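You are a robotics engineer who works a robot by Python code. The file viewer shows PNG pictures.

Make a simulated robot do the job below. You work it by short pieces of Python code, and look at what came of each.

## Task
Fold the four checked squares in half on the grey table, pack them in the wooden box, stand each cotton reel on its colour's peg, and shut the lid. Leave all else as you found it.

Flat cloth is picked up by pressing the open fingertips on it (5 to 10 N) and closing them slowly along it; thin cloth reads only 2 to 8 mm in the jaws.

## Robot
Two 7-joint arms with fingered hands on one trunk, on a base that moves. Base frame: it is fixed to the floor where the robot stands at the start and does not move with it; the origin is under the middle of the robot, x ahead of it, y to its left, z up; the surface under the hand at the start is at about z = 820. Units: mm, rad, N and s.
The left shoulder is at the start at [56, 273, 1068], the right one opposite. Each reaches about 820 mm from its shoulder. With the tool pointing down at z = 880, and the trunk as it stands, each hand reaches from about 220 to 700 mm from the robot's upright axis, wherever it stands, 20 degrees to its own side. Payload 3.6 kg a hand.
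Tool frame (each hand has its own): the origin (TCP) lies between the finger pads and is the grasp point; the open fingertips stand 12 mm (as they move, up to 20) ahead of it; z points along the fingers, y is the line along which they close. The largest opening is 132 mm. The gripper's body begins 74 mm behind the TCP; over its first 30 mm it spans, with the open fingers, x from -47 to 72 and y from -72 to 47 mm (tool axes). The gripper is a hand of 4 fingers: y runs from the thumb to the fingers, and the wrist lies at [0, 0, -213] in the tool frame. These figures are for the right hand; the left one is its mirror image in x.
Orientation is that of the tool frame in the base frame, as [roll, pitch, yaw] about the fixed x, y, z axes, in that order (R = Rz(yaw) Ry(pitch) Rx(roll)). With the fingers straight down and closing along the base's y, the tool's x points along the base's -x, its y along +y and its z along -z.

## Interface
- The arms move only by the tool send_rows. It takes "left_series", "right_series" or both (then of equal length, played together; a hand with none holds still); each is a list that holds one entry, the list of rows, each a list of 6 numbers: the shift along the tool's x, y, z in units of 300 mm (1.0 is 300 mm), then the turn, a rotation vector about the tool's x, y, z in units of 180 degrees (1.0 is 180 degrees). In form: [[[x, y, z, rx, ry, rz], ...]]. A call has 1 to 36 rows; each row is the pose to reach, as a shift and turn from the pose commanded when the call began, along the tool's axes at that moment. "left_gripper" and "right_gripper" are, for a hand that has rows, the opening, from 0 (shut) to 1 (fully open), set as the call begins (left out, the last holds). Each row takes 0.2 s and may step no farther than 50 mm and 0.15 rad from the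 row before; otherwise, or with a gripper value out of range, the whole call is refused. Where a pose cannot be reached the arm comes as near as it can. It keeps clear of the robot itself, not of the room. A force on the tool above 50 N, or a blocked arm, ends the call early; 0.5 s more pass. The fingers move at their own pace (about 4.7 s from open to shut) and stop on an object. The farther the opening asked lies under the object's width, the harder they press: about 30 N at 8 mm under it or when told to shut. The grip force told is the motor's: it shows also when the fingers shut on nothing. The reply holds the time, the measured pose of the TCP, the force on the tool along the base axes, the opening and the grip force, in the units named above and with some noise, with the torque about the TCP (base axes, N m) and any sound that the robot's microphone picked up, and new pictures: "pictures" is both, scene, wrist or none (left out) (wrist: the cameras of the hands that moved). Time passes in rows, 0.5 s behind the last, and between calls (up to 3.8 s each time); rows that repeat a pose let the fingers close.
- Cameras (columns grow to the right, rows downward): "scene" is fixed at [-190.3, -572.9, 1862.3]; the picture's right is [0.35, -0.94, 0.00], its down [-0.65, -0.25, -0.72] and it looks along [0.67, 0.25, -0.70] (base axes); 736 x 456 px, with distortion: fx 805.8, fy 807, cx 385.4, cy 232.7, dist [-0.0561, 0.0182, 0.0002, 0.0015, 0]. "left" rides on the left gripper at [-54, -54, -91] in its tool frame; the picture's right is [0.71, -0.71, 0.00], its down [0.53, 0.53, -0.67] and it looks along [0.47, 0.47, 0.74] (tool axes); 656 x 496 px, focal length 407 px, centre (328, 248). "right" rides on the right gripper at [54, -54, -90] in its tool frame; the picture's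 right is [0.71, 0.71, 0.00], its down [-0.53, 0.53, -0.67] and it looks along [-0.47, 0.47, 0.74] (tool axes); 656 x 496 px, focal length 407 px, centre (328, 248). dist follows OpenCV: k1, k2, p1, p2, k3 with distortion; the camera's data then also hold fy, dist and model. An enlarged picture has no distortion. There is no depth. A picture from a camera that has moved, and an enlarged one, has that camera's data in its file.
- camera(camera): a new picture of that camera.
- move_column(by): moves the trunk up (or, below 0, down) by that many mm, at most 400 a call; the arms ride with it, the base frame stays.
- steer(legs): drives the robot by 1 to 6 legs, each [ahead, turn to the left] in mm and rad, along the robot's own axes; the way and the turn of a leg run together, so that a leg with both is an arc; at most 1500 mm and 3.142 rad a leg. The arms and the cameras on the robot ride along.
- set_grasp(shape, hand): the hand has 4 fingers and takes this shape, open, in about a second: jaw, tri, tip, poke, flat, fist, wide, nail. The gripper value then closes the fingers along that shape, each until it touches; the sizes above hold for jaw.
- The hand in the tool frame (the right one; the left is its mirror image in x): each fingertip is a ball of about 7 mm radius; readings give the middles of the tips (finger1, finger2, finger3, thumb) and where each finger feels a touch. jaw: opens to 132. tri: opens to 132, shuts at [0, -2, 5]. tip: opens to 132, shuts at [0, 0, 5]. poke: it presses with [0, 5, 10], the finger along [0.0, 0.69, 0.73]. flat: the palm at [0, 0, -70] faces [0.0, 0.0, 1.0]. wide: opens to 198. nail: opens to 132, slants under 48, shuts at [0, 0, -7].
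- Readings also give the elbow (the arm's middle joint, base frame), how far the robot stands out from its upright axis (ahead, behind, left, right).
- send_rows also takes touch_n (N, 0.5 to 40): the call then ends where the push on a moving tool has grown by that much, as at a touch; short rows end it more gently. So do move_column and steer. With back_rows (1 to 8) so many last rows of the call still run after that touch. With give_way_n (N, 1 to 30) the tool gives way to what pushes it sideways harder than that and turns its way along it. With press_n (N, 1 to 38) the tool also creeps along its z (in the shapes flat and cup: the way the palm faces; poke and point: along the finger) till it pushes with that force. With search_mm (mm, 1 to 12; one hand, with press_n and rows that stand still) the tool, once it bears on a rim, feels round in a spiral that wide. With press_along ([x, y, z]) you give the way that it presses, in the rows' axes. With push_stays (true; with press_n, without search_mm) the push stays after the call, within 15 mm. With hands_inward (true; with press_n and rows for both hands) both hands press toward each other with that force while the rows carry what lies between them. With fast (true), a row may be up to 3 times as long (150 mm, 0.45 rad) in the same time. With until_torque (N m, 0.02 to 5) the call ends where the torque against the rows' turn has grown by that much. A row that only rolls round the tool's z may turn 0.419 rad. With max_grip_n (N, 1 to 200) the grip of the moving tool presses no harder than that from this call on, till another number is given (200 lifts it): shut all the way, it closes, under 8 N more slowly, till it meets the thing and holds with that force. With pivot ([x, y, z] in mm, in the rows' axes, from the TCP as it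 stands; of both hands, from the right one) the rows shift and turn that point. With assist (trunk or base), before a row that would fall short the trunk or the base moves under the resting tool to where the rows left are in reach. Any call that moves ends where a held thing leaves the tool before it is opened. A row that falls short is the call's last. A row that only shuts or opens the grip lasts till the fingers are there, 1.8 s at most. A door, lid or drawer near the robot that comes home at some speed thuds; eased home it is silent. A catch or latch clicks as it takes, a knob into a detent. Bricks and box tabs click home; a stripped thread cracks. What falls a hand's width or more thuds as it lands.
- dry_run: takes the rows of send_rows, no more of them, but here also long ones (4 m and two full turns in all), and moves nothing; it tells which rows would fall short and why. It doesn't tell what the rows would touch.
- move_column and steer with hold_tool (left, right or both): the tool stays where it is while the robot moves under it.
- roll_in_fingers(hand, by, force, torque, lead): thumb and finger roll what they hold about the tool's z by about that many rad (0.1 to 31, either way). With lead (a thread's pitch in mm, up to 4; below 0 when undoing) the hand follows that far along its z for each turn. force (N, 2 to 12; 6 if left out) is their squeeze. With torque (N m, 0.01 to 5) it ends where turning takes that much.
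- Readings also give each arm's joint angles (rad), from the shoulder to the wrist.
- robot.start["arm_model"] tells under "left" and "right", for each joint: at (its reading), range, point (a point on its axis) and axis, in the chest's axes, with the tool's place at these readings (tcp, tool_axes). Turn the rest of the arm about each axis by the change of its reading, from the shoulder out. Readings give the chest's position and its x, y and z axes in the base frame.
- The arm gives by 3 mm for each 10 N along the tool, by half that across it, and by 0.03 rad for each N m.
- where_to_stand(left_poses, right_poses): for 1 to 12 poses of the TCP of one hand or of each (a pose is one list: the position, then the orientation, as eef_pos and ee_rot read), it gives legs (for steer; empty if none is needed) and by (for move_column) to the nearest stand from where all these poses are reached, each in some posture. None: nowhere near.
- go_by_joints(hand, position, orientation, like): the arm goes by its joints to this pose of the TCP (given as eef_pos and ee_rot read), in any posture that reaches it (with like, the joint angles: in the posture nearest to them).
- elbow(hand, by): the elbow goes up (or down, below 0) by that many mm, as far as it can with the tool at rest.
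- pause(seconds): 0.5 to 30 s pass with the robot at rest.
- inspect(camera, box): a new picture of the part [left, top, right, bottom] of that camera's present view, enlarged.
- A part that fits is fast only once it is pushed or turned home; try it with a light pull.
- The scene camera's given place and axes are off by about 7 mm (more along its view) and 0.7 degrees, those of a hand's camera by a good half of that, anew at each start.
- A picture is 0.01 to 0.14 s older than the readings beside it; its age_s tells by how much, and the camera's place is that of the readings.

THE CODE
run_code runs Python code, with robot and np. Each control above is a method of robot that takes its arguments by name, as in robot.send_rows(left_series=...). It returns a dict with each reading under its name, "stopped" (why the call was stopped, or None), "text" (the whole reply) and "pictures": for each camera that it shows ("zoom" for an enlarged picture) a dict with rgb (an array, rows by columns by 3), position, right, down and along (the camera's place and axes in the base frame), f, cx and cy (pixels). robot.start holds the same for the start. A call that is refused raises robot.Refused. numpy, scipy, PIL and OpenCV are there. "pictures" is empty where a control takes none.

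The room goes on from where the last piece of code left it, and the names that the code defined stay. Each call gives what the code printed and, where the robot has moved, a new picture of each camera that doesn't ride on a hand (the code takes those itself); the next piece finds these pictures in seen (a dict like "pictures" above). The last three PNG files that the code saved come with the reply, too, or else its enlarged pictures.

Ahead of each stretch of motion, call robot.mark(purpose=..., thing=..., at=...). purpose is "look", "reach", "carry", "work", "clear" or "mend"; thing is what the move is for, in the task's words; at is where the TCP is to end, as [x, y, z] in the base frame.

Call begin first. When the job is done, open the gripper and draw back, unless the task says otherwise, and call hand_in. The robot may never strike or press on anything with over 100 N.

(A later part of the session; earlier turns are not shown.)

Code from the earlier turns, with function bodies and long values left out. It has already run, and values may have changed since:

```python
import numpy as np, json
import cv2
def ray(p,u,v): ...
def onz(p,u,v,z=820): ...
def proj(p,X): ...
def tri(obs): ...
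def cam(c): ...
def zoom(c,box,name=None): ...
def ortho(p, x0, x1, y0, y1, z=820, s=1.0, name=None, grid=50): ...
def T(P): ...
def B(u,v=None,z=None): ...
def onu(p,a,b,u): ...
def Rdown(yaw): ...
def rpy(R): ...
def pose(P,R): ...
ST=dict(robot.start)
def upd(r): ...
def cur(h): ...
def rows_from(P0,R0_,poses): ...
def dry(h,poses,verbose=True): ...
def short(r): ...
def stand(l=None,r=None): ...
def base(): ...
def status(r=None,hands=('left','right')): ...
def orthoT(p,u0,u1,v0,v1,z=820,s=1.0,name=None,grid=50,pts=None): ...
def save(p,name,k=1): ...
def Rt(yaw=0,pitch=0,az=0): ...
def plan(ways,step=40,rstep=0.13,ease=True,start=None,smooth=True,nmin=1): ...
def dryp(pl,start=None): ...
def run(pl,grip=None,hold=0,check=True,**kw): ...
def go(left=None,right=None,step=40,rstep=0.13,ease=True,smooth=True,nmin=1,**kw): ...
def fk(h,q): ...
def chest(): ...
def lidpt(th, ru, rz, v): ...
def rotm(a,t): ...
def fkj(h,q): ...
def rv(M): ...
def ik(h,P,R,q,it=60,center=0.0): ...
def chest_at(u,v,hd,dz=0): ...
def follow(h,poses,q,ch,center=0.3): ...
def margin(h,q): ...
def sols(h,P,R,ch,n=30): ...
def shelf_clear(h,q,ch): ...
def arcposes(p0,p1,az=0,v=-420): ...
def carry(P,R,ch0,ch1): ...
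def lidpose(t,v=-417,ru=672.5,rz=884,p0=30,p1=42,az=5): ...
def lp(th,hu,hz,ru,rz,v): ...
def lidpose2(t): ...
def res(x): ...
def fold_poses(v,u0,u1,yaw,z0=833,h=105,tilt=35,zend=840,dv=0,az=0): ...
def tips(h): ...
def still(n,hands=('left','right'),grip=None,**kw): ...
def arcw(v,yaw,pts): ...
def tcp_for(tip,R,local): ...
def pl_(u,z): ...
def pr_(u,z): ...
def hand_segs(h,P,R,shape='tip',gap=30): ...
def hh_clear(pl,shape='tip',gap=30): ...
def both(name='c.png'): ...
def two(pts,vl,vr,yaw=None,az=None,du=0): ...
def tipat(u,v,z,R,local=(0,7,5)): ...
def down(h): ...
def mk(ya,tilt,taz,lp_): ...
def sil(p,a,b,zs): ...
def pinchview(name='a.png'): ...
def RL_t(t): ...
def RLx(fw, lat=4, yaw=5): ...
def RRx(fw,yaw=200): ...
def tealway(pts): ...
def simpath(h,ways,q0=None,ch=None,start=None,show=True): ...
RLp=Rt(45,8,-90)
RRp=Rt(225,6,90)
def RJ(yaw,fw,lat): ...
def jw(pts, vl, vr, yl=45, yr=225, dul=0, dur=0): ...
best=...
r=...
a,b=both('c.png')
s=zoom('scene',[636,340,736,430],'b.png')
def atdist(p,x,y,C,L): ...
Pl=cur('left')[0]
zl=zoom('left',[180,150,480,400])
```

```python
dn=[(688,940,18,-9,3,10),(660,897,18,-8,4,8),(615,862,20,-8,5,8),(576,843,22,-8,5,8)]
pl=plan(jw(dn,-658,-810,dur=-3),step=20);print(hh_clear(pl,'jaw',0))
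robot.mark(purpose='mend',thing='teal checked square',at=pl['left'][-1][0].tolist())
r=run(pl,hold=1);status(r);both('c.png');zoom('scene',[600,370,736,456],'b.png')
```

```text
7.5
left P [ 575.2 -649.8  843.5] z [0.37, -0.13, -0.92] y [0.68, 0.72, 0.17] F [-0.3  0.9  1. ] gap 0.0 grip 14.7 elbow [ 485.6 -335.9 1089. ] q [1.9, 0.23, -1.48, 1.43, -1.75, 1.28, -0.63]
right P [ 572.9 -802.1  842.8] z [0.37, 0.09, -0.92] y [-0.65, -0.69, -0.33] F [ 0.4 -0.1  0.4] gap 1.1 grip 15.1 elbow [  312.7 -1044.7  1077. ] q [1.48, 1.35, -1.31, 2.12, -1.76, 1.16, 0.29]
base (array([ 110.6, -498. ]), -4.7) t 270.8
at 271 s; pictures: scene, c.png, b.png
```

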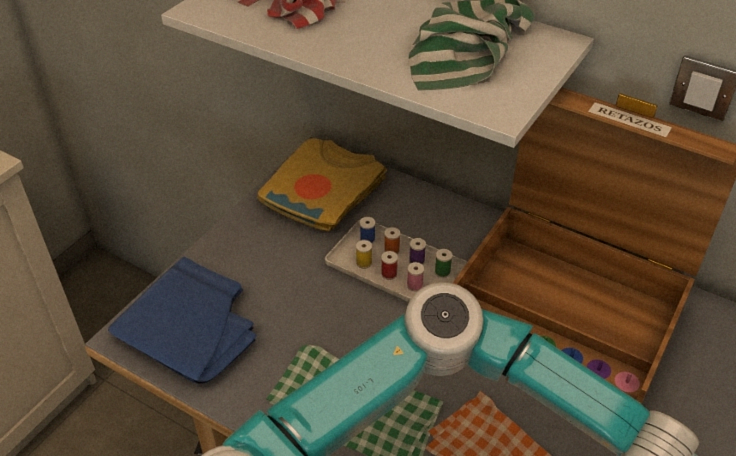

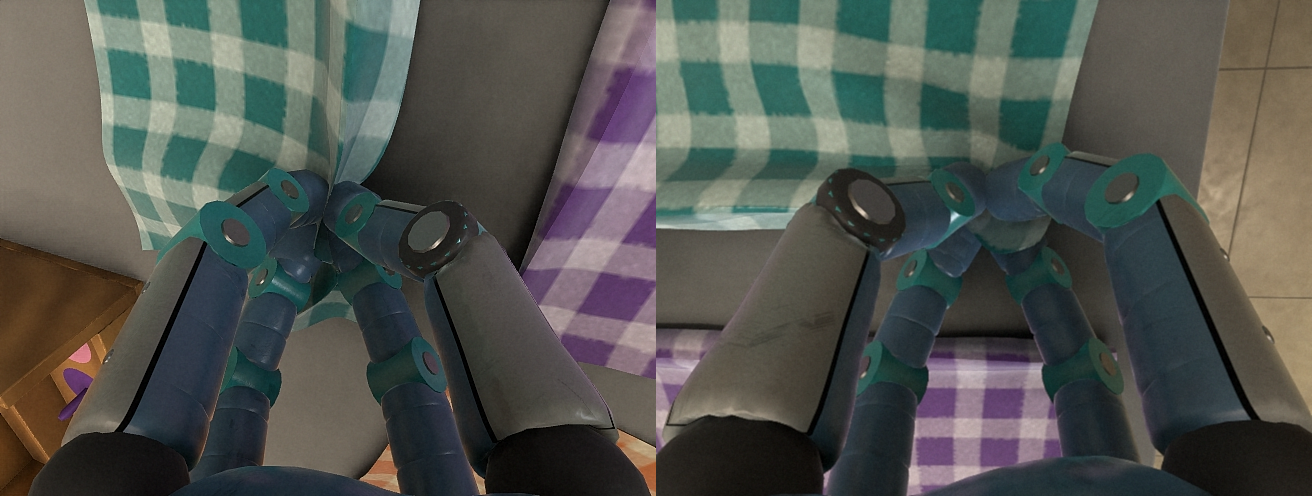

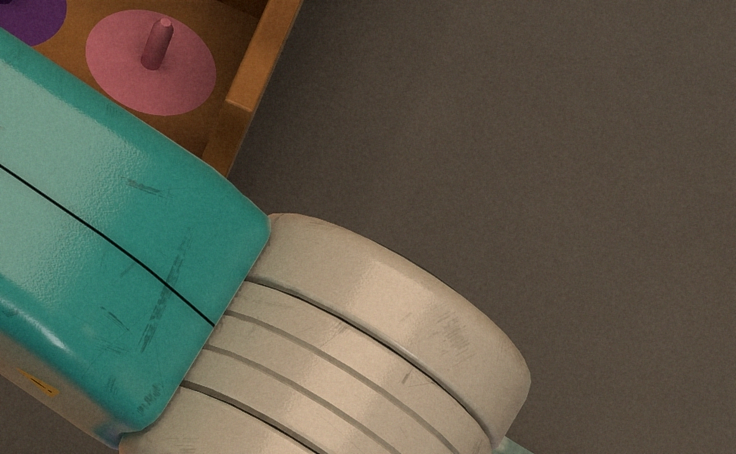

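```python
robot.mark(purpose='clear',thing='teal checked square',at=B(540,-650,895).tolist())
r=go(**jw([(572,847,20,-8,5,8),(562,852,16,-8,5,8),(552,858,12,-8,5,8)],-658,-810,dur=-3),step=5,grip=54)
r=go(left=[(B(546,-648,876),RJ(45,6,-7)),(B(540,-644,900),RJ(45,0,-6))],right=[(B(543,-806,876),RJ(225,6,4)),(B(540,-812,900),RJ(225,0,3))],step=16)
status(r);a,b=both('c.png')
im=np.hstack([orthoT(a,380,720,-760,-560,826,2.5,grid=20),orthoT(b,380,720,-880,-680,826,2.5,grid=20)]);save(im,'a.png')
save(zoom('left',[100,100,400,330]),'b.png',1.4)
```

```text
left P [ 540.2 -643.5  899.9] z [0.0, -0.11, -0.99] y [0.71, 0.7, -0.08] F [-0.1  0.9  0. ] gap 53.6 grip 0.1 elbow [ 483.6 -336.1 1098. ] q [1.91, 0.23, -1.28, 1.23, -1.36, 1.5, -0.89]
right P [ 539.6 -811.1  900.3] z [-0.0, 0.05, -1.0] y [-0.7, -0.71, -0.04] F [ 0.3 -0.4  0.3] gap 54.0 grip 0.0 elbow [  332.3 -1025.1  1105. ] q [1.64, 1.29, -1.29, 1.89, -1.29, 1.54, 0.08]
base (array([ 110.6, -498. ]), -4.7) t 273.9
at 274 s; pictures: scene, c.png, a.png, b.png
```

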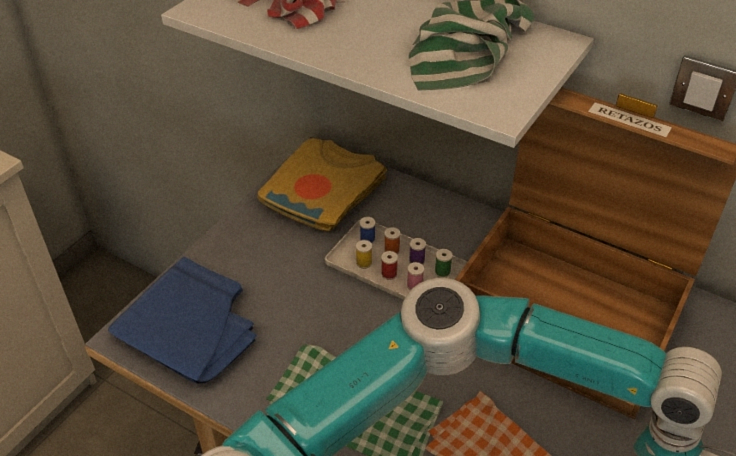

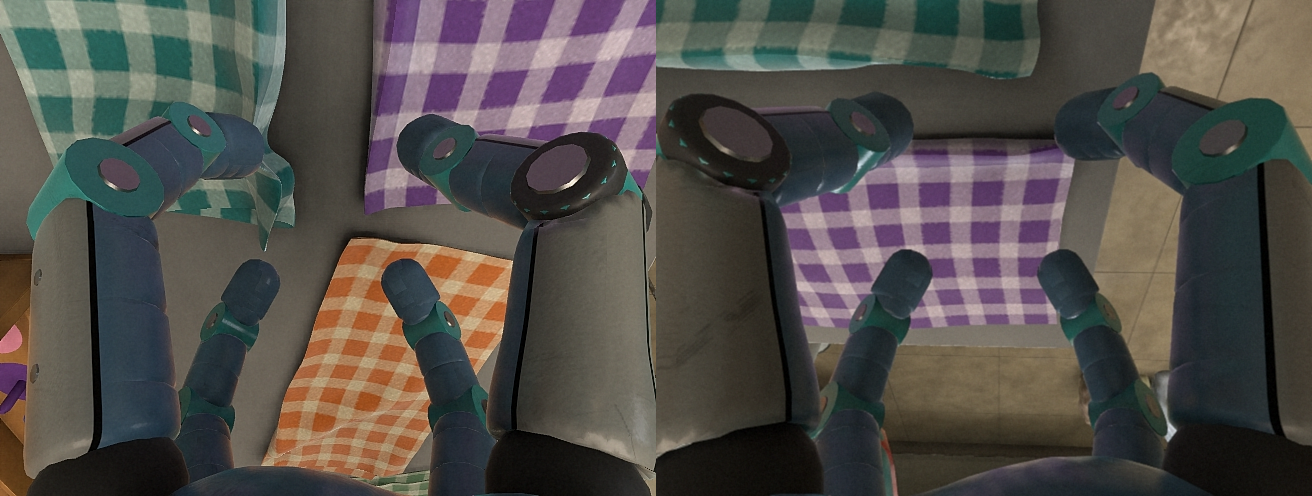

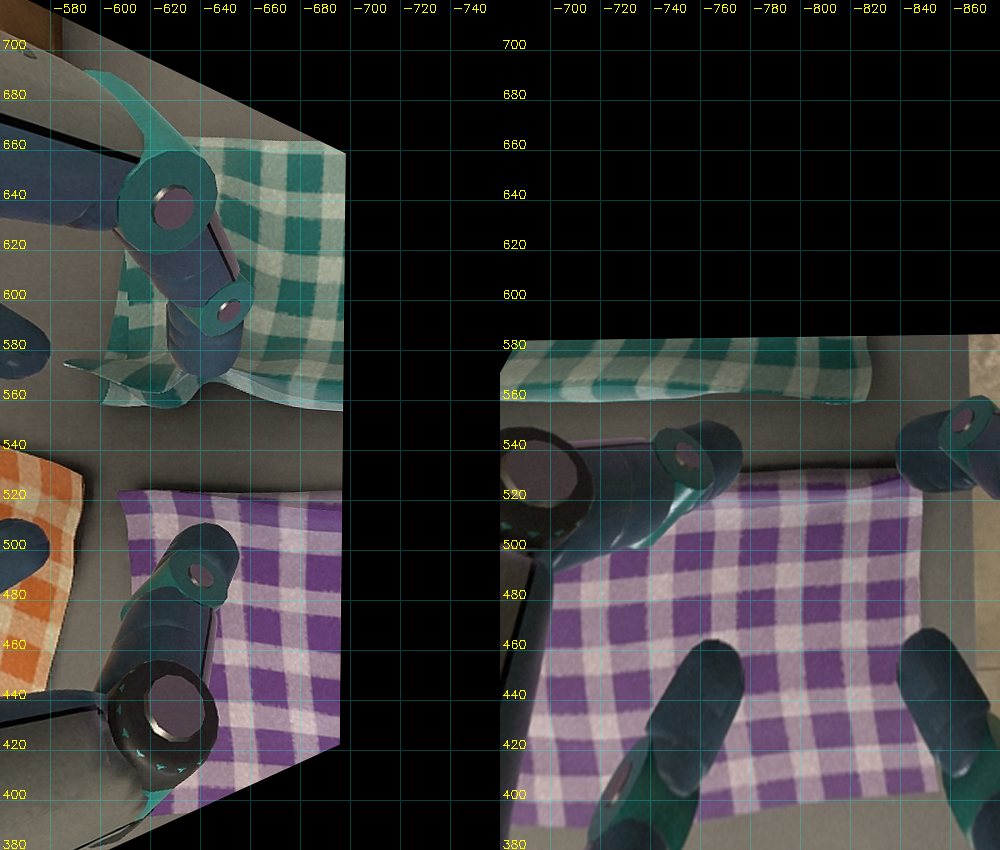

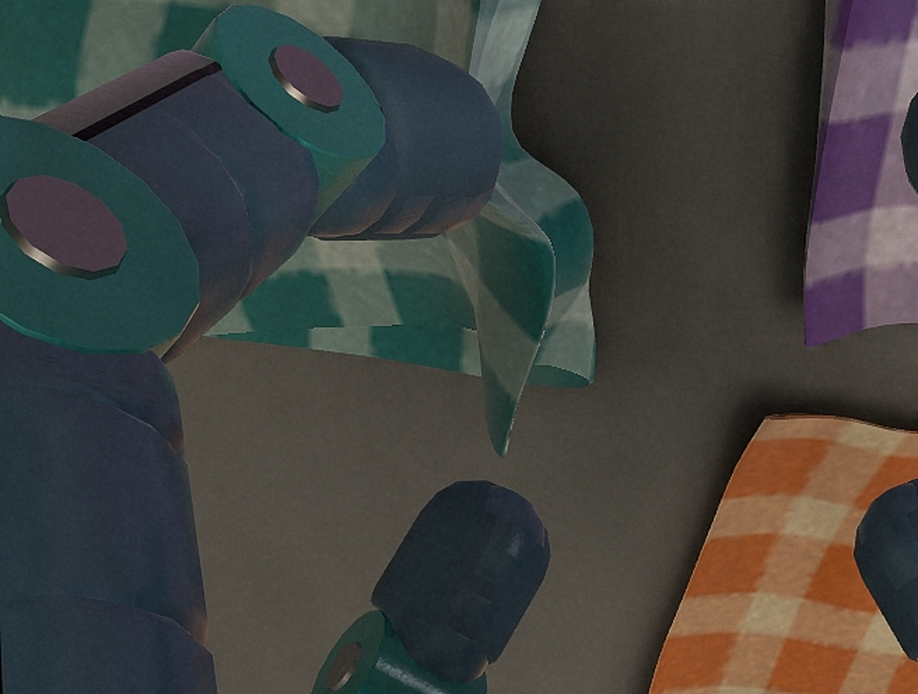

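```python
robot.mark(purpose='reach',thing='purple checked square',at=B(511,-642,836).tolist())
RLp=Rt(45,5,-90);RRp=Rt(225,4,90)
pl=plan(dict(left=[(B(514,-642,868),RLp),(B(511,-642,839),RLp)],right=[(B(522,-814,868),RRp),(B(520,-814,839),RRp)]),step=16)
print(hh_clear(pl,'jaw',48))
r=run(pl,grip=48);
r=still(4,press_n=4);status(r);both('b.png')
```

```text
19.1
left P [ 510.6 -642.5  833.7] z [0.0, -0.09, -1.0] y [0.7, 0.71, -0.06] F [0.4 0.2 0.7] gap 49.0 grip 0.1 elbow [ 488.8 -336.4 1068. ] q [1.83, 0.2, -1.37, 1.36, -1.44, 1.4, -0.75]
right P [ 519.4 -814.8  835. ] z [-0.0, 0.07, -1.0] y [-0.71, -0.7, -0.04] F [-1.  -0.4  5.5] gap 48.6 grip 0.0 elbow [  321.5 -1038.   1078.9] q [1.5, 1.32, -1.32, 2.0, -1.4, 1.4, 0.13]
base (array([ 110.6, -498. ]), -4.7) t 276.9
at 277 s; pictures: scene, b.png
```

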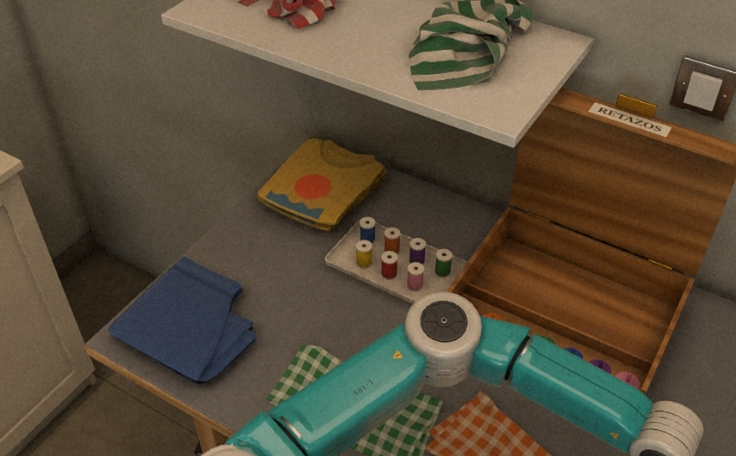

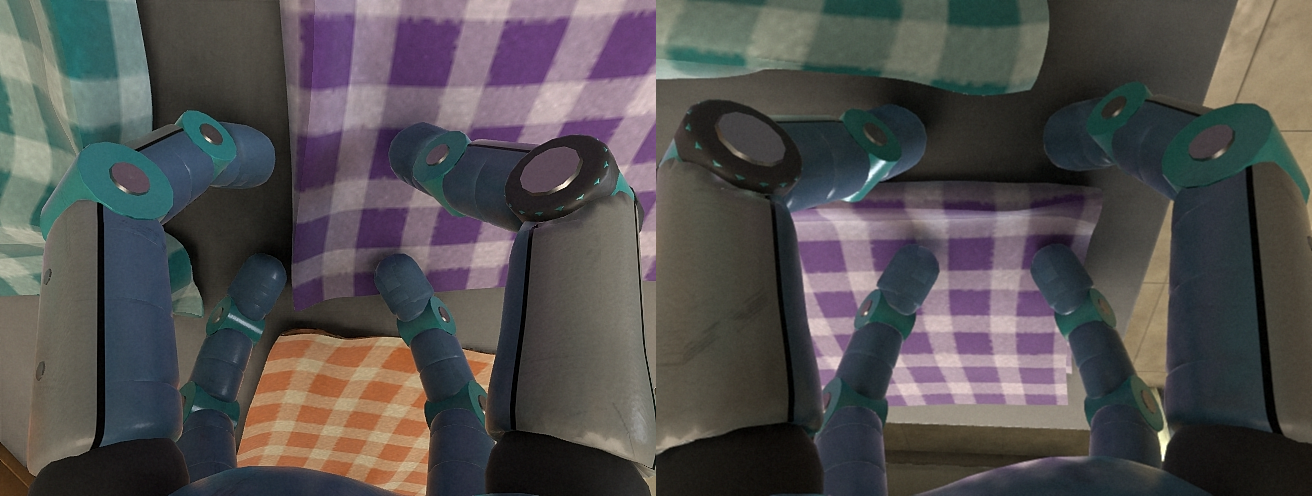

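```python
r=still(2,grip=0,press_n=4,max_grip_n=15);status(r);print(ST['left_fingertips'],ST['right_fingertips']);pinchview();both('c.png')
```

```text
left P [ 511.6 -643.   835.9] z [0.01, -0.09, -1.0] y [0.7, 0.71, -0.06] F [1.1 0.6 3.6] gap 0.0 grip 15.4 elbow [ 488.7 -336.4 1069. ] q [1.83, 0.21, -1.36, 1.36, -1.44, 1.4, -0.75]
right P [ 520.3 -814.2  837.5] z [0.0, 0.07, -1.0] y [-0.71, -0.7, -0.05] F [ 0.9 -1.1  4.2] gap 0.0 grip 15.2 elbow [  321.7 -1038.8  1079.8] q [1.51, 1.32, -1.32, 2.0, -1.4, 1.4, 0.13]
base (array([ 110.6, -498. ]), -4.7) t 280.0
[[-7.7, 0.4, 7.7], [0.0, 5.7, 11.3], [9.5, -0.4, 8.2], [-0.1, -7.3, 5.7]] [[4.9, -0.2, 8.3], [0.2, 12.2, 7.1], [-8.9, 0.1, 6.4], [-0.6, -7.7, 6.9]]
at 281 s; pictures: scene, a.png, c.png
```

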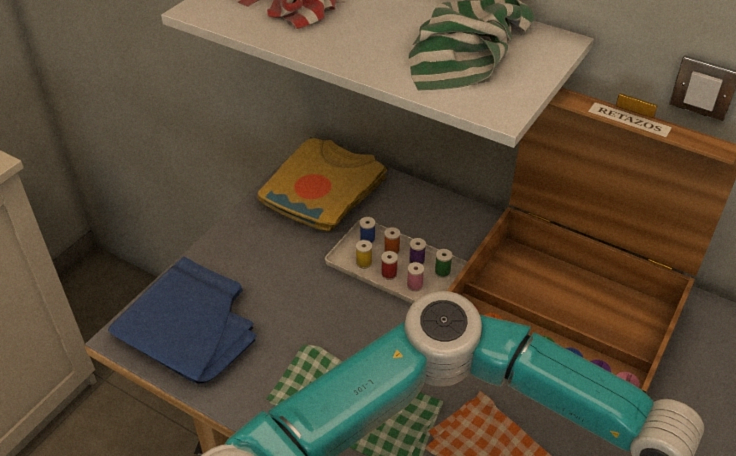

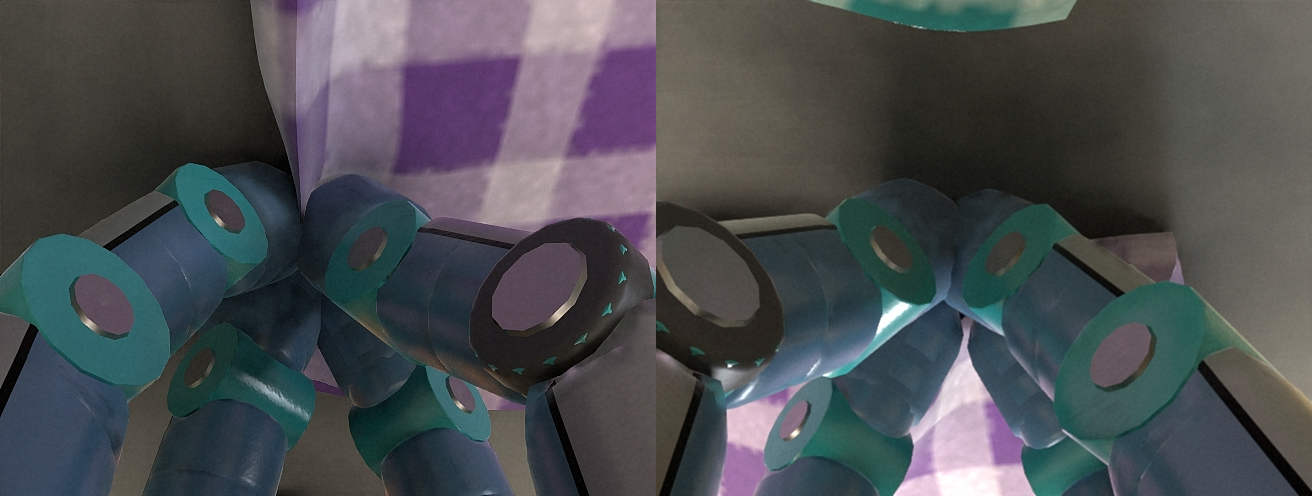

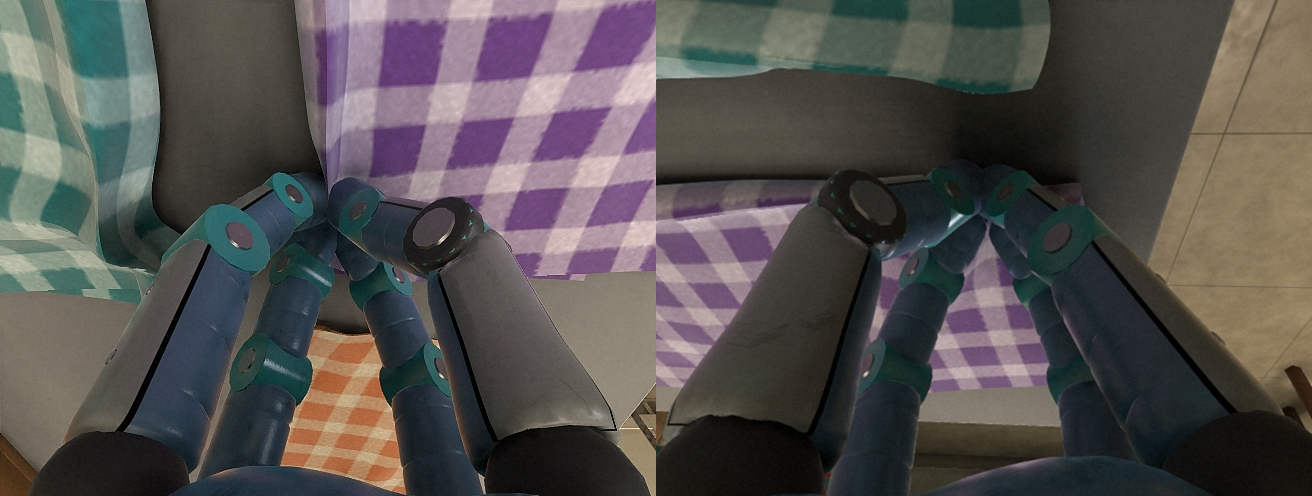

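```python
robot.mark(purpose='carry',thing='purple checked square',at=B(511,-642,850).tolist())
Pl,Rl=cur('left');Pr,Rr=cur('right')
r=go(left=[(Pl+[0,0,15],Rl)],right=[(Pr+[0,0,15],Rr)],step=6)
status(r);pinchview();both('c.png')
```

```text
left P [ 511.4 -642.8  849.3] z [0.0, -0.09, -1.0] y [0.7, 0.71, -0.06] F [-0.1  0.3  0.4] gap 0.0 grip 14.6 elbow [ 487.8 -336.3 1076. ] q [1.85, 0.21, -1.35, 1.35, -1.42, 1.43, -0.76]
right P [ 519.6 -814.3  851. ] z [-0.0, 0.07, -1.0] y [-0.71, -0.7, -0.05] F [ 0.2 -0.1  0.3] gap 0.0 grip 15.3 elbow [  320.8 -1038.1  1084.9] q [1.53, 1.33, -1.3, 2.0, -1.37, 1.43, 0.13]
base (array([ 110.6, -498. ]), -4.7) t 281.8
at 282 s; pictures: scene, a.png, c.png
```

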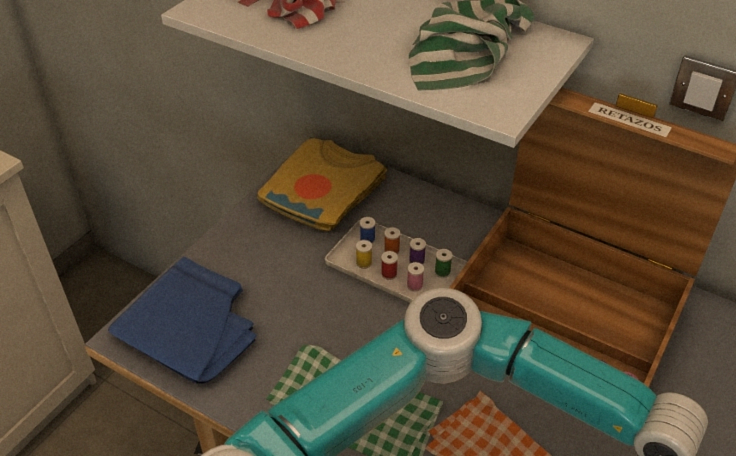

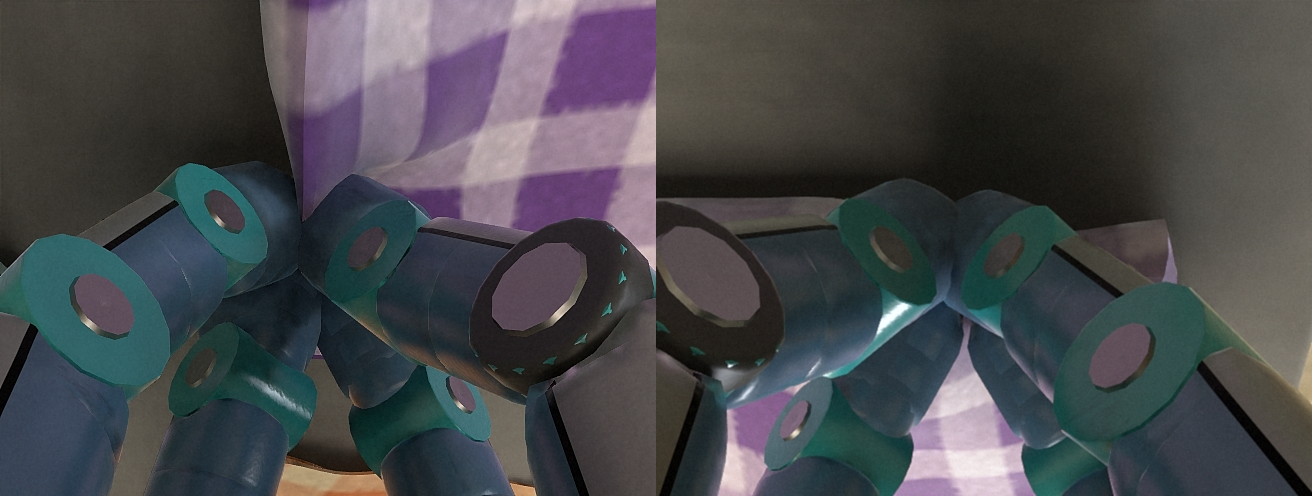

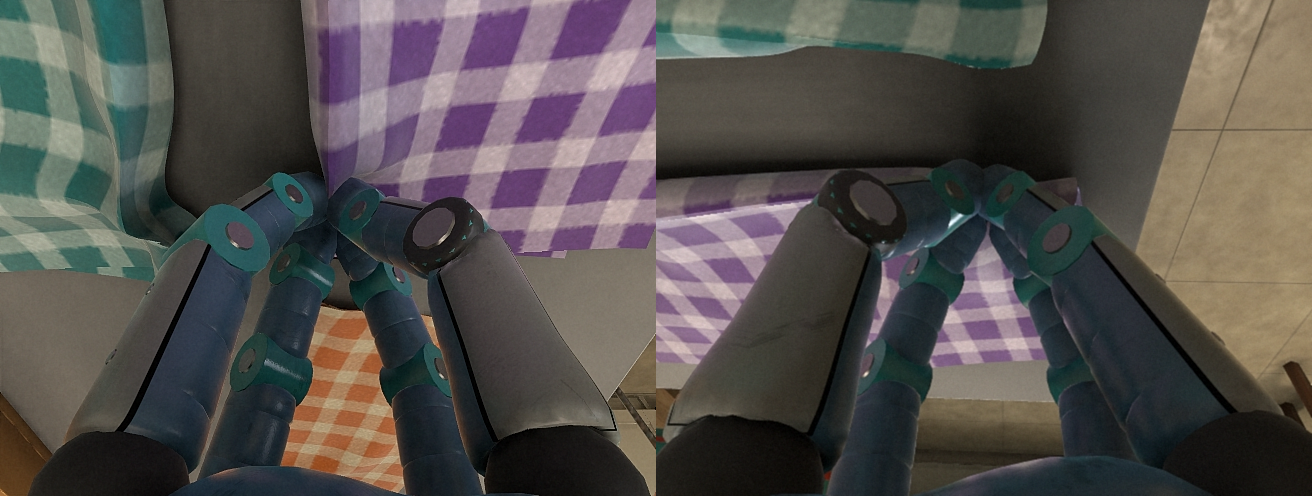

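```python
def packway(vc=-412,sp=178,fl=62,fr=66,lr=20,uT=888,z0=846,uE=778):
    vl=vc+sp/2;vr=vc-sp/2
    L=[(B(730,vl-6,1022),RJ(45,42,0)),(B(uT-25,vl,1008),RJ(45,fl-3,0)),(B(uT,vl,z0+135),RJ(45,fl,0))]
    R=[(B(730,vr-6,1022),RJ(225,42,lr*0.8)),(B(uT-25,vr,1008),RJ(225,fr-3,lr)),(B(uT,vr,z0+135),RJ(225,fr,lr))]
    Ld=[(B(uT-2,vl,z0+105),RJ(45,fl,0)),(B(uT-28,vl,z0+68),RJ(45,55,0)),(B(uT-68,vl,z0+30),RJ(45,42,0)),(B(uE,vl,z0+6),RJ(45,28,0))]
    Rd=[(B(uT-2,vr,z0+105),RJ(225,fr,lr)),(B(uT-28,vr,z0+68),RJ(225,58,lr)),(B(uT-68,vr,z0+30),RJ(225,46,lr*0.8)),(B(uE,vr,z0+6),RJ(225,30,lr*0.55))]
    return L,R,Ld,Rd
liftL=[(B(505,-638,900),RJ(45,2,-5)),(B(520,-610,975),RJ(45,10,-5)),(B(570,-520,1015),RJ(45,20,-3)),(B(630,-390,1022),RJ(45,30,0))]
liftR=[(B(512,-815,900),RJ(225,2,4)),(B(524,-788,975),RJ(225,10,4)),(B(572,-698,1015),RJ(225,20,6)),(B(630,-568,1022),RJ(225,30,10))]
for kw in [dict(),dict(lr=26,fr=68),dict(lr=26,fr=72,uT=880)]:
    L,R,Ld,Rd=packway(**kw)
    pl=plan(dict(left=liftL+L+Ld,right=liftR+R+Rd),step=36);print(kw,len(pl['left']),hh_clear(pl,'jaw',0),dryp(pl)[:500])
```

```text
{} 27 22.7 every row is in reach
{'lr': 26, 'fr': 68} 27 22.7 every row is in reach
{'lr': 26, 'fr': 72, 'uT': 880} 27 22.7 every row is in reach
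at 286 s; pictures: scene
```

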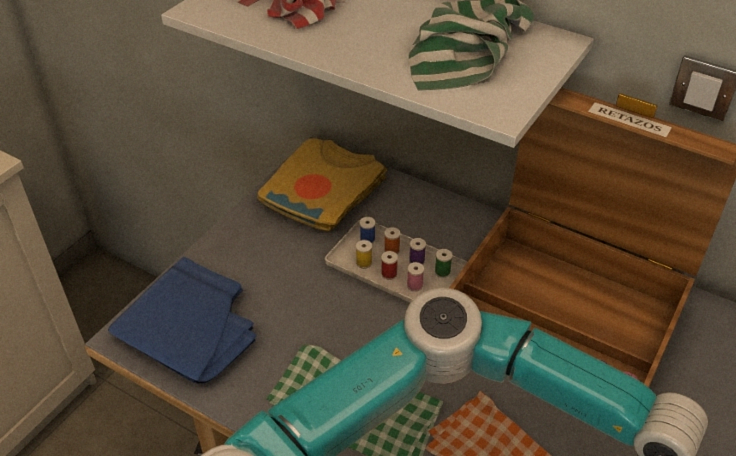

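```python
L,R,Ld,Rd=packway()
q,out=simpath('left',liftL+L+Ld,show=False);print('shelf',[round(o[2]) for o in out])
robot.mark(purpose='carry',thing='purple checked square',at=L[0][0].tolist())
r=go(left=liftL+L[:1],right=liftR+R[:1],step=32,hold=1)
status(r);a,b=both('c.png');s=zoom('scene',[420,180,736,420],'b.png')
```

```text
shelf [186, 186, 190, 128, 60, 39, 59, 89, 110, 120, 119]
left P [ 730.6 -329.  1022. ] z [0.67, 0.0, -0.74] y [0.53, 0.71, 0.47] F [-0.4 -1.8  0.8] gap 0.0 grip 15.1 elbow [ 446.6  -78.8 1144. ] q [1.86, 1.1, -1.32, 1.75, -1.88, 1.37, -1.17]
right P [ 730.5 -505.6 1023.2] z [0.66, 0.25, -0.71] y [-0.46, -0.61, -0.65] F [0.1 3.3 0.7] gap 0.0 grip 15.1 elbow [ 446.1 -807.7 1132. ] q [1.94, 0.52, -1.27, 1.32, -1.87, 1.15, 0.46]
base (array([ 110.6, -498. ]), -4.7) t 290.5
at 291 s; pictures: scene, c.png, b.png
```

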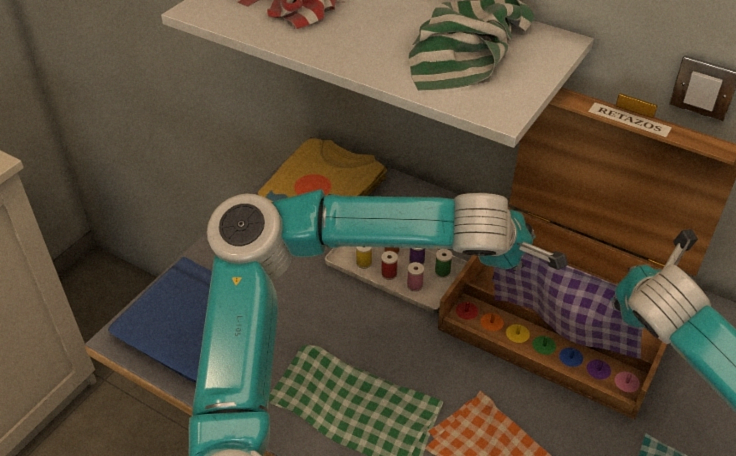

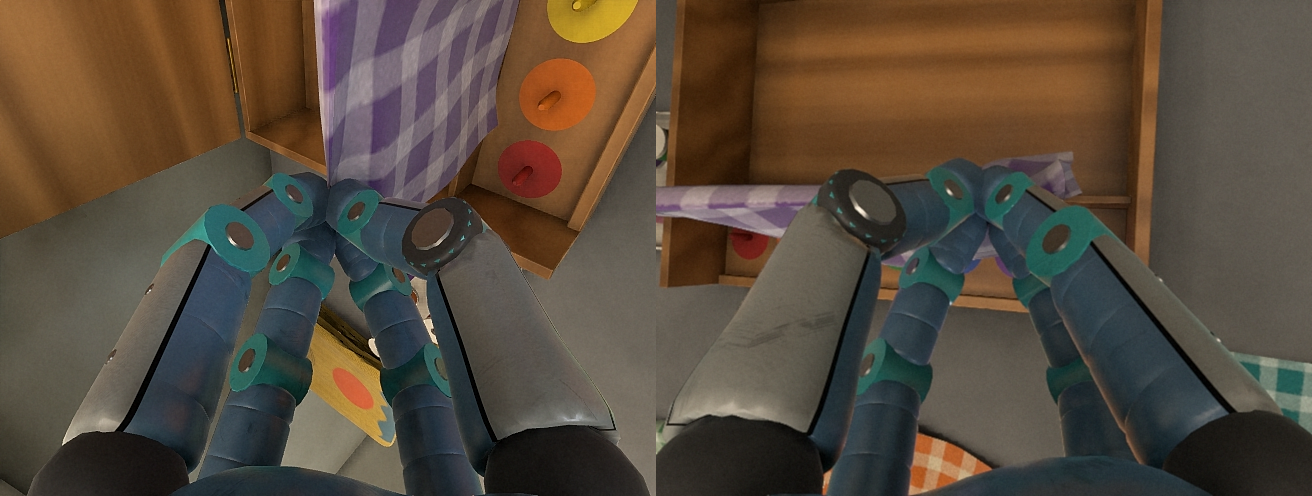

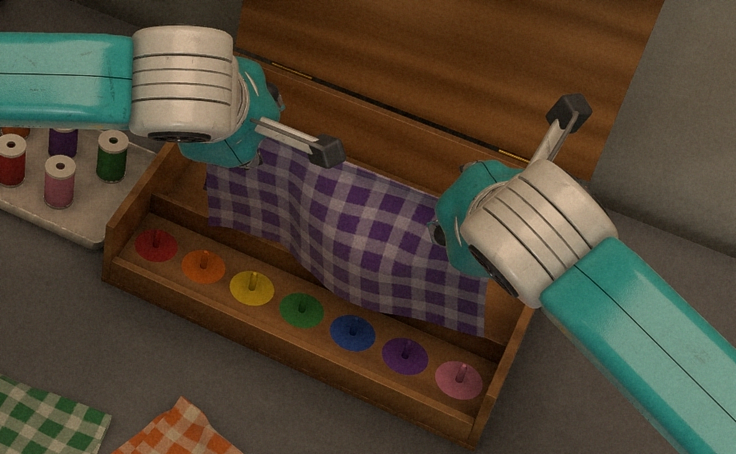

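```python
print('right cam',T(b['position']),'left cam',T(a['position']))
for nm,x,y,z in [('R wall top inner a',1146-656,10,892),('R wall top inner b',1134-656,280,892),('R wall top outer',1160-656,10,892),('R floor',1133-656,100,828),('L floor',756-656,100,828),('L top inner',680-656,100,892),('div R',1120-656,200,875),('back floor',950-656,2,828)]:
    print(nm,T(onz(b,x,y,z)))
for nm,x,y,z in [('back-left top inner',247,130,892),('L wall top inner front',578,228,892),('red',531,168,853),('orange',557,95,853)]:
    print(nm,T(onz(a,x,y,z)))
save(np.hstack([orthoT(b,660,960,-600,-220,828,2,grid=20)]),'a.png')
print(T(tri([(a,578,228),(s,106,230)])[0]))
```

```text
right cam [ 727.7 -537.  1138.2] left cam [ 670.2 -405.8 1088.6]
R wall top inner a [ 870.8 -554.3  892. ]
R wall top inner b [ 716.5 -561.4  892. ]
R wall top outer [ 870.4 -561.8  892. ]
R floor [ 843.  -555.6  828. ]
L floor [ 844.1 -222.8  828. ]
L top inner [ 820.3 -214.7  892. ]
div R [ 763.8 -550.7  875. ]
back floor [ 923.7 -407.2  828. ]
back-left top inner [ 941.5 -248.   892. ]
L wall top inner front [ 683.3 -279.6  892. ]
red [ 722.2 -280.3  853. ]
orange [ 722.9 -323.3  853. ]
[ 690.2 -244.1  863. ]
at 291 s; pictures: a.png
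```

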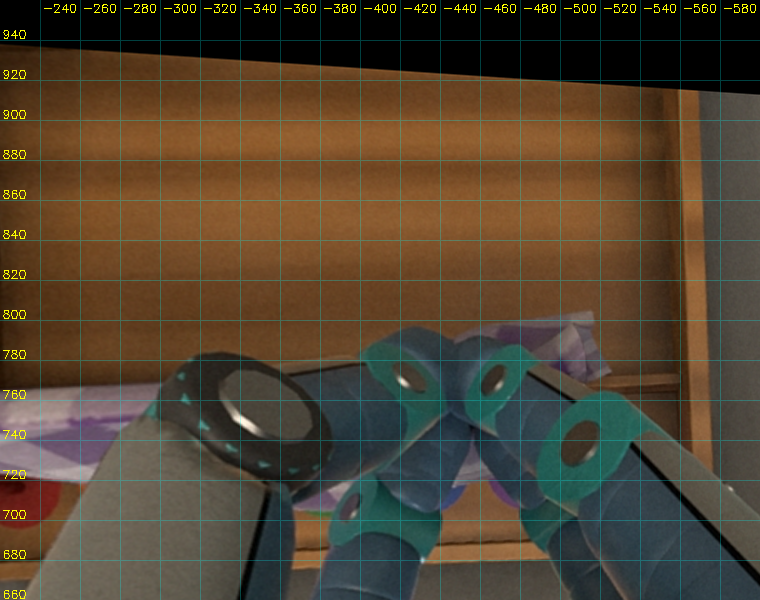

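```python
s=zoom('scene',[420,260,700,430],'b.png')
for nm,X in [('TCP l',cur('left')[0]),('TCP r',cur('right')[0]),('cam l',np.array(a['position'])),('cam r',np.array(b['position']))]:
    print(nm,T(X),proj(s,X))
for v in(-280,-324,-368,-412,-455,-498,-542): print(v,np.round(proj(s,B(718,v,853))),np.round(proj(b,B(718,v,853))),np.round(proj(a,B(718,v,853))))
```

```text
TCP l [ 730.6 -329.  1022. ] [[245.9 -35.6]]
TCP r [ 730.5 -505.6 1023.2] [[549.  84.]]
cam l [ 670.2 -405.8 1088.6] [[348.4  -0.8]]
cam r [ 727.7 -537.  1138.2] [[659.2 -44. ]]
-280 [[136. 138.]] [[119. 239.]] [[538. 171.]]
-324 [[199. 166.]] [[164. 243.]] [[567.  96.]]
-368 [[265. 195.]] [[212. 248.]] [[606.  -3.]]
-412 [[332. 225.]] [[264. 253.]] [[ 660. -142.]]
-455 [[399. 255.]] [[318. 259.]] [[ 739. -342.]]
-498 [[468. 285.]] [[377. 265.]] [[ 866. -667.]]
-542 [[540. 317.]] [[442. 271.]] [[ 1116. -1306.]]
at 292 s; pictures: b.png
```

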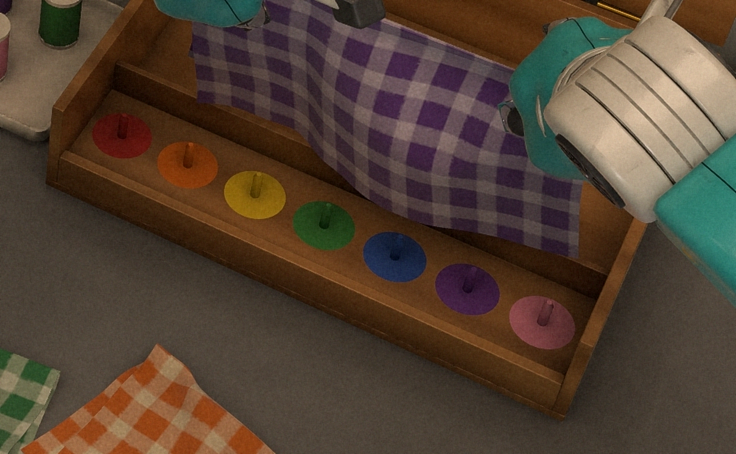

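```python
s2=zoom('scene',[480,190,720,370])
im=s2['rgb'].copy()
for h in('left','right'):
    P,R=cur(h);sx=1 if h=='right' else -1
    for o in([0,0,0],[0,0,-74],[0,0,-213],[54*sx,-54,-90]):
        x=proj(s2,P+R@np.array(o,float))[0];cv2.circle(im,(int(x[0]),int(x[1])),4,(255,0,0),1)
save(im,'b.png',1.4)
print(T(tri([(a,531,168),(s,122,135)])[0]),tri([(a,531,168),(s,122,135)])[1])
print(T(tri([(a,557,95),(s,187,164)])[0]),tri([(a,557,95),(s,187,164)])[1])
zb=zoom('right',[0,120,200,320]);save(zb,'a.png');print(b.keys(),b['f'],b['cx'],b['cy'],a['f'],a['cx'],a['cy'])
print(T(b['along']),T(b['right']),T(cur('right')[1]@np.array([-0.47,0.47,0.74])))
```

```text
[ 726.9 -268.8  836.9] [2.7, 2.7]
[ 726.8 -315.1  837.7] [2.8, 2.8]
dict_keys(['position', 'right', 'down', 'along', 'f', 'cx', 'cy', 'age_s', 'rgb']) 407.4 328.0 248.0 407.4 328.0 248.0
[-0.   0.3 -1. ] [ 0.1 -1.  -0.3] [-0.   0.3 -1. ]
at 292 s; pictures: b.png, a.png
```

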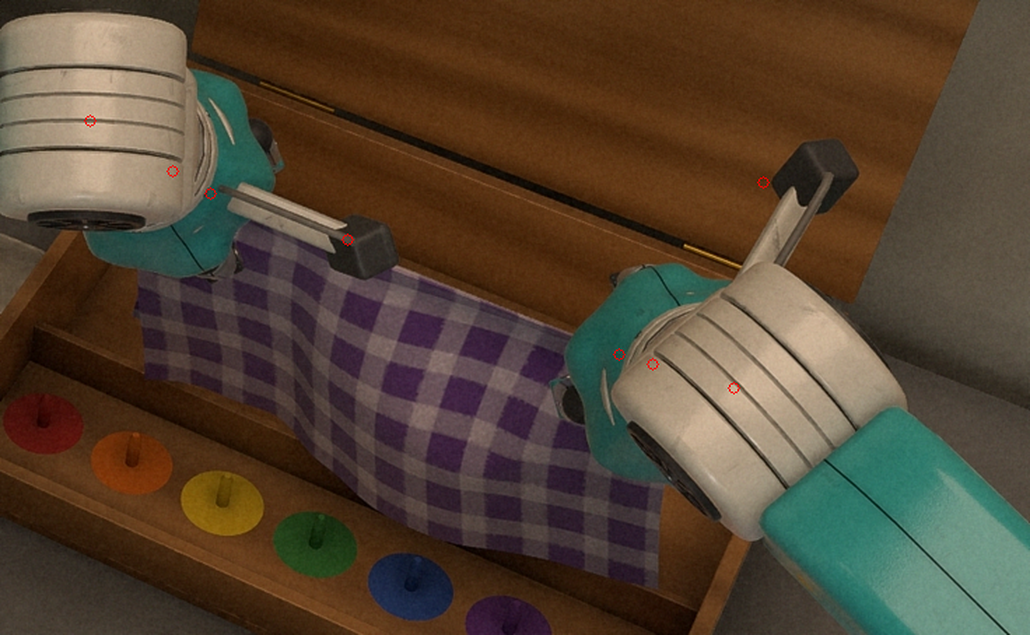

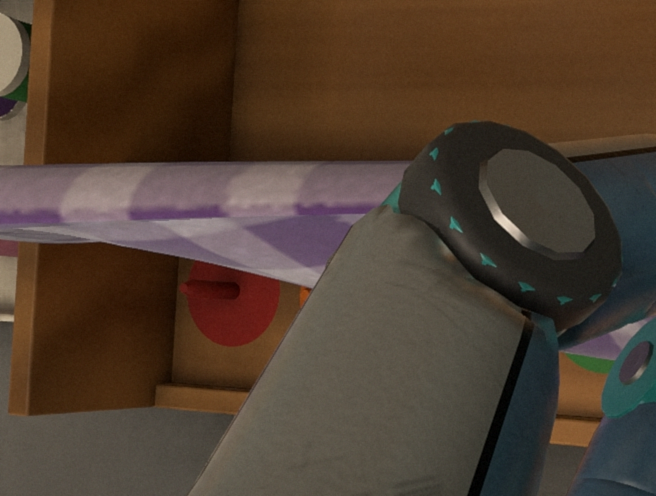

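```python
z1=zoom('scene',[432,270,512,330],'a.png');z2=zoom('left',[420,130,620,290],'b.png');z3=zoom('scene',[610,350,690,420],'c.png')
```

```text
at 292 s; pictures: a.png, b.png, c.png
```

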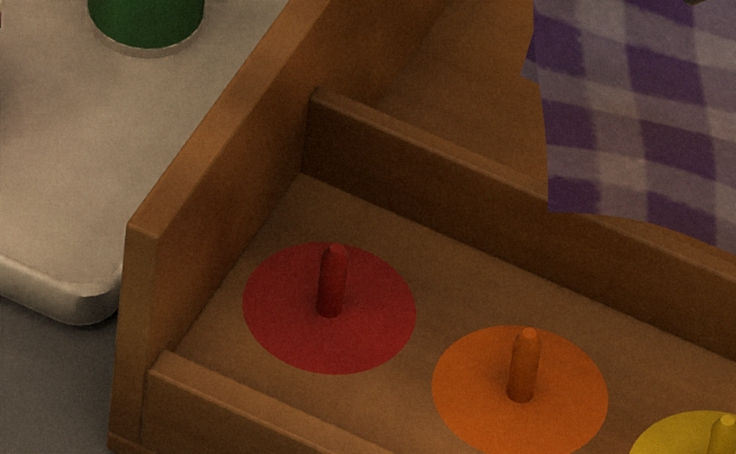

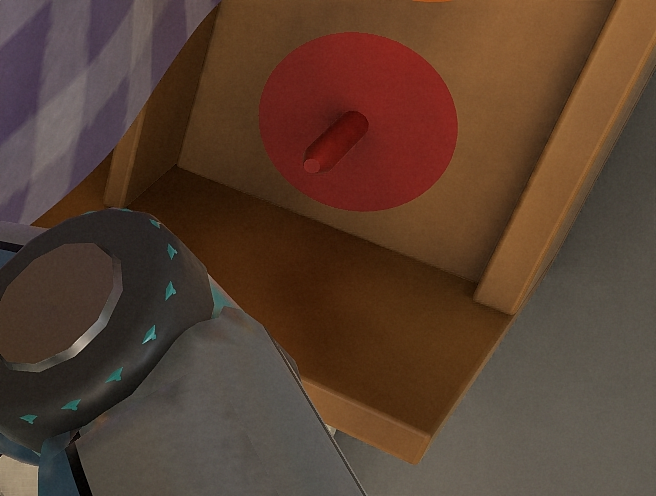

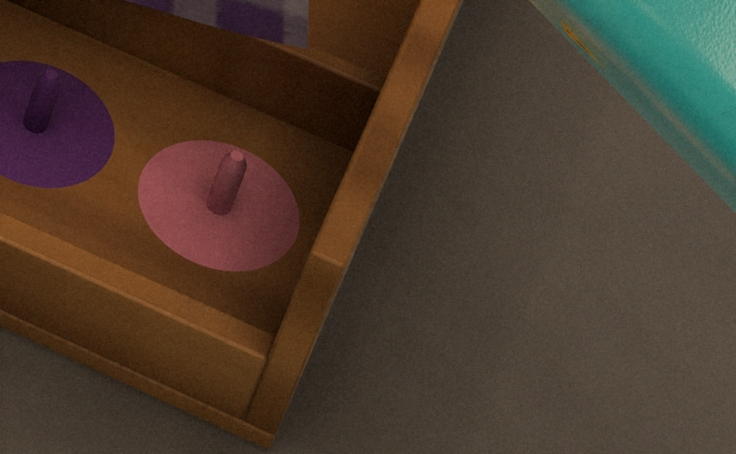

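```python
for nm,p1,p2 in [('div top front',(310,97),(127,208)),('div bottom',(302,173),(178,166)),('peg base',(330,310),(356,124)),('peg top',(335,247),(312,165)),('front wall top inner',(165,351),(474,298)),('front wall top outer',(150,371),(514,316)),('side top front inner',(158,237),(432,437))]:
    X,e=tri([(z1,*p1),(z2,*p2)]);print(nm,T(X),e)
# scene only, verticals
def vert(p,bot,top,zb):
    Xb=onz(p,*bot,zb);zs=np.arange(zb,zb+100,0.25);d=[np.linalg.norm(proj(p,np.r_[Xb[:2],z])[0]-top) for z in zs];return T(Xb),zs[int(np.argmin(d))]-zb,min(d)
print('div',vert(z1,(302,173),(310,97),829),'peg',vert(z1,(330,310),(335,247),829))
print('div L cam',vert(z2,(178,166),(127,208),829),'peg',vert(z2,(356,124),(312,165),829))
print('box corner',vert(z3,(270,447),(338,265),820))
```

```text
div top front [ 761.4 -243.5  859. ] [1.5, 1.5]
div bottom [ 760.9 -243.5  835.1] [0.9, 0.9]
peg base [ 727.1 -268.1  836.3] [1.5, 1.5]
peg top [ 727.9 -267.4  855.9] [1.6, 1.6]
front wall top inner [ 692.8 -245.   843.2] [1.5, 1.5]
front wall top outer [ 685.  -245.5  844.8] [1.6, 1.6]
side top front inner [ 685.  -244.7  888.3] [1.5, 1.5]
div (array([ 766.7, -240.7,  829. ]), np.float64(25.5), np.float64(0.6460562438422565)) peg (array([ 733.9, -264.3,  829. ]), np.float64(21.0), np.float64(1.5390975660457187))
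div L cam (array([ 762.5, -240.6,  829. ]), np.float64(23.75), np.float64(1.5790428757275983)) peg (array([ 728.1, -265.8,  829. ]), np.float64(21.5), np.float64(1.7672059549224444))
box corner (array([ 681.4, -575.1,  820. ]), np.float64(73.25), np.float64(2.860809636779524))
at 292 s; pictures: none, as the robot has not moved
```

```python
VL,VR=-318,-490
def boxway(pts):
    return dict(left=[(B(u,VL,z),RJ(45,f,0)) for u,z,f,lr in pts],right=[(B(u-3,VR,z),RJ(225,f+(4 if f>50 else 2),lr)) for u,z,f,lr in pts])
inn=[(810,1016,53,19),(870,1000,61,22),(886,984,64,24)]
lay=[(882,955,63,24),(854,920,54,21),(820,890,42,16),(790,874,28,11)]
print(dryp(plan(boxway(inn+lay),step=30)))
q,out=simpath('left',boxway(inn+lay)['left'],show=False);print('shelf',[round(o[2]) for o in out])
robot.mark(purpose='carry',thing='purple checked square',at=B(790,VL,874).tolist())
r=go(**boxway(inn),step=26,hold=1)
status(r);a,b=both('c.png');s=zoom('scene',[420,180,736,420],'b.png')
```

```text
every row is in reach
shelf [41, 42, 80, 91, 107, 111, 96]
left P [ 884.9 -318.2  983.7] z [0.9, -0.0, -0.44] y [0.32, 0.71, 0.63] F [-0.9 -1.2  0.4] gap 0.0 grip 14.7 elbow [ 483.1 -117.7 1081.1] q [1.68, 0.9, -1.39, 1.34, -2.4, 0.93, -1.12]
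right P [ 883.3 -490.1  984.7] z [0.9, 0.32, -0.31] y [-0.12, -0.5, -0.86] F [-0.1  2.8  0.7] gap 0.0 grip 15.3 elbow [ 458.5 -731.5 1050.9] q [1.78, 0.21, -1.35, 0.68, -2.35, 0.5, 0.5]
base (array([ 110.6, -498. ]), -4.7) t 293.7
at 294 s; pictures: scene, c.png, b.png
```

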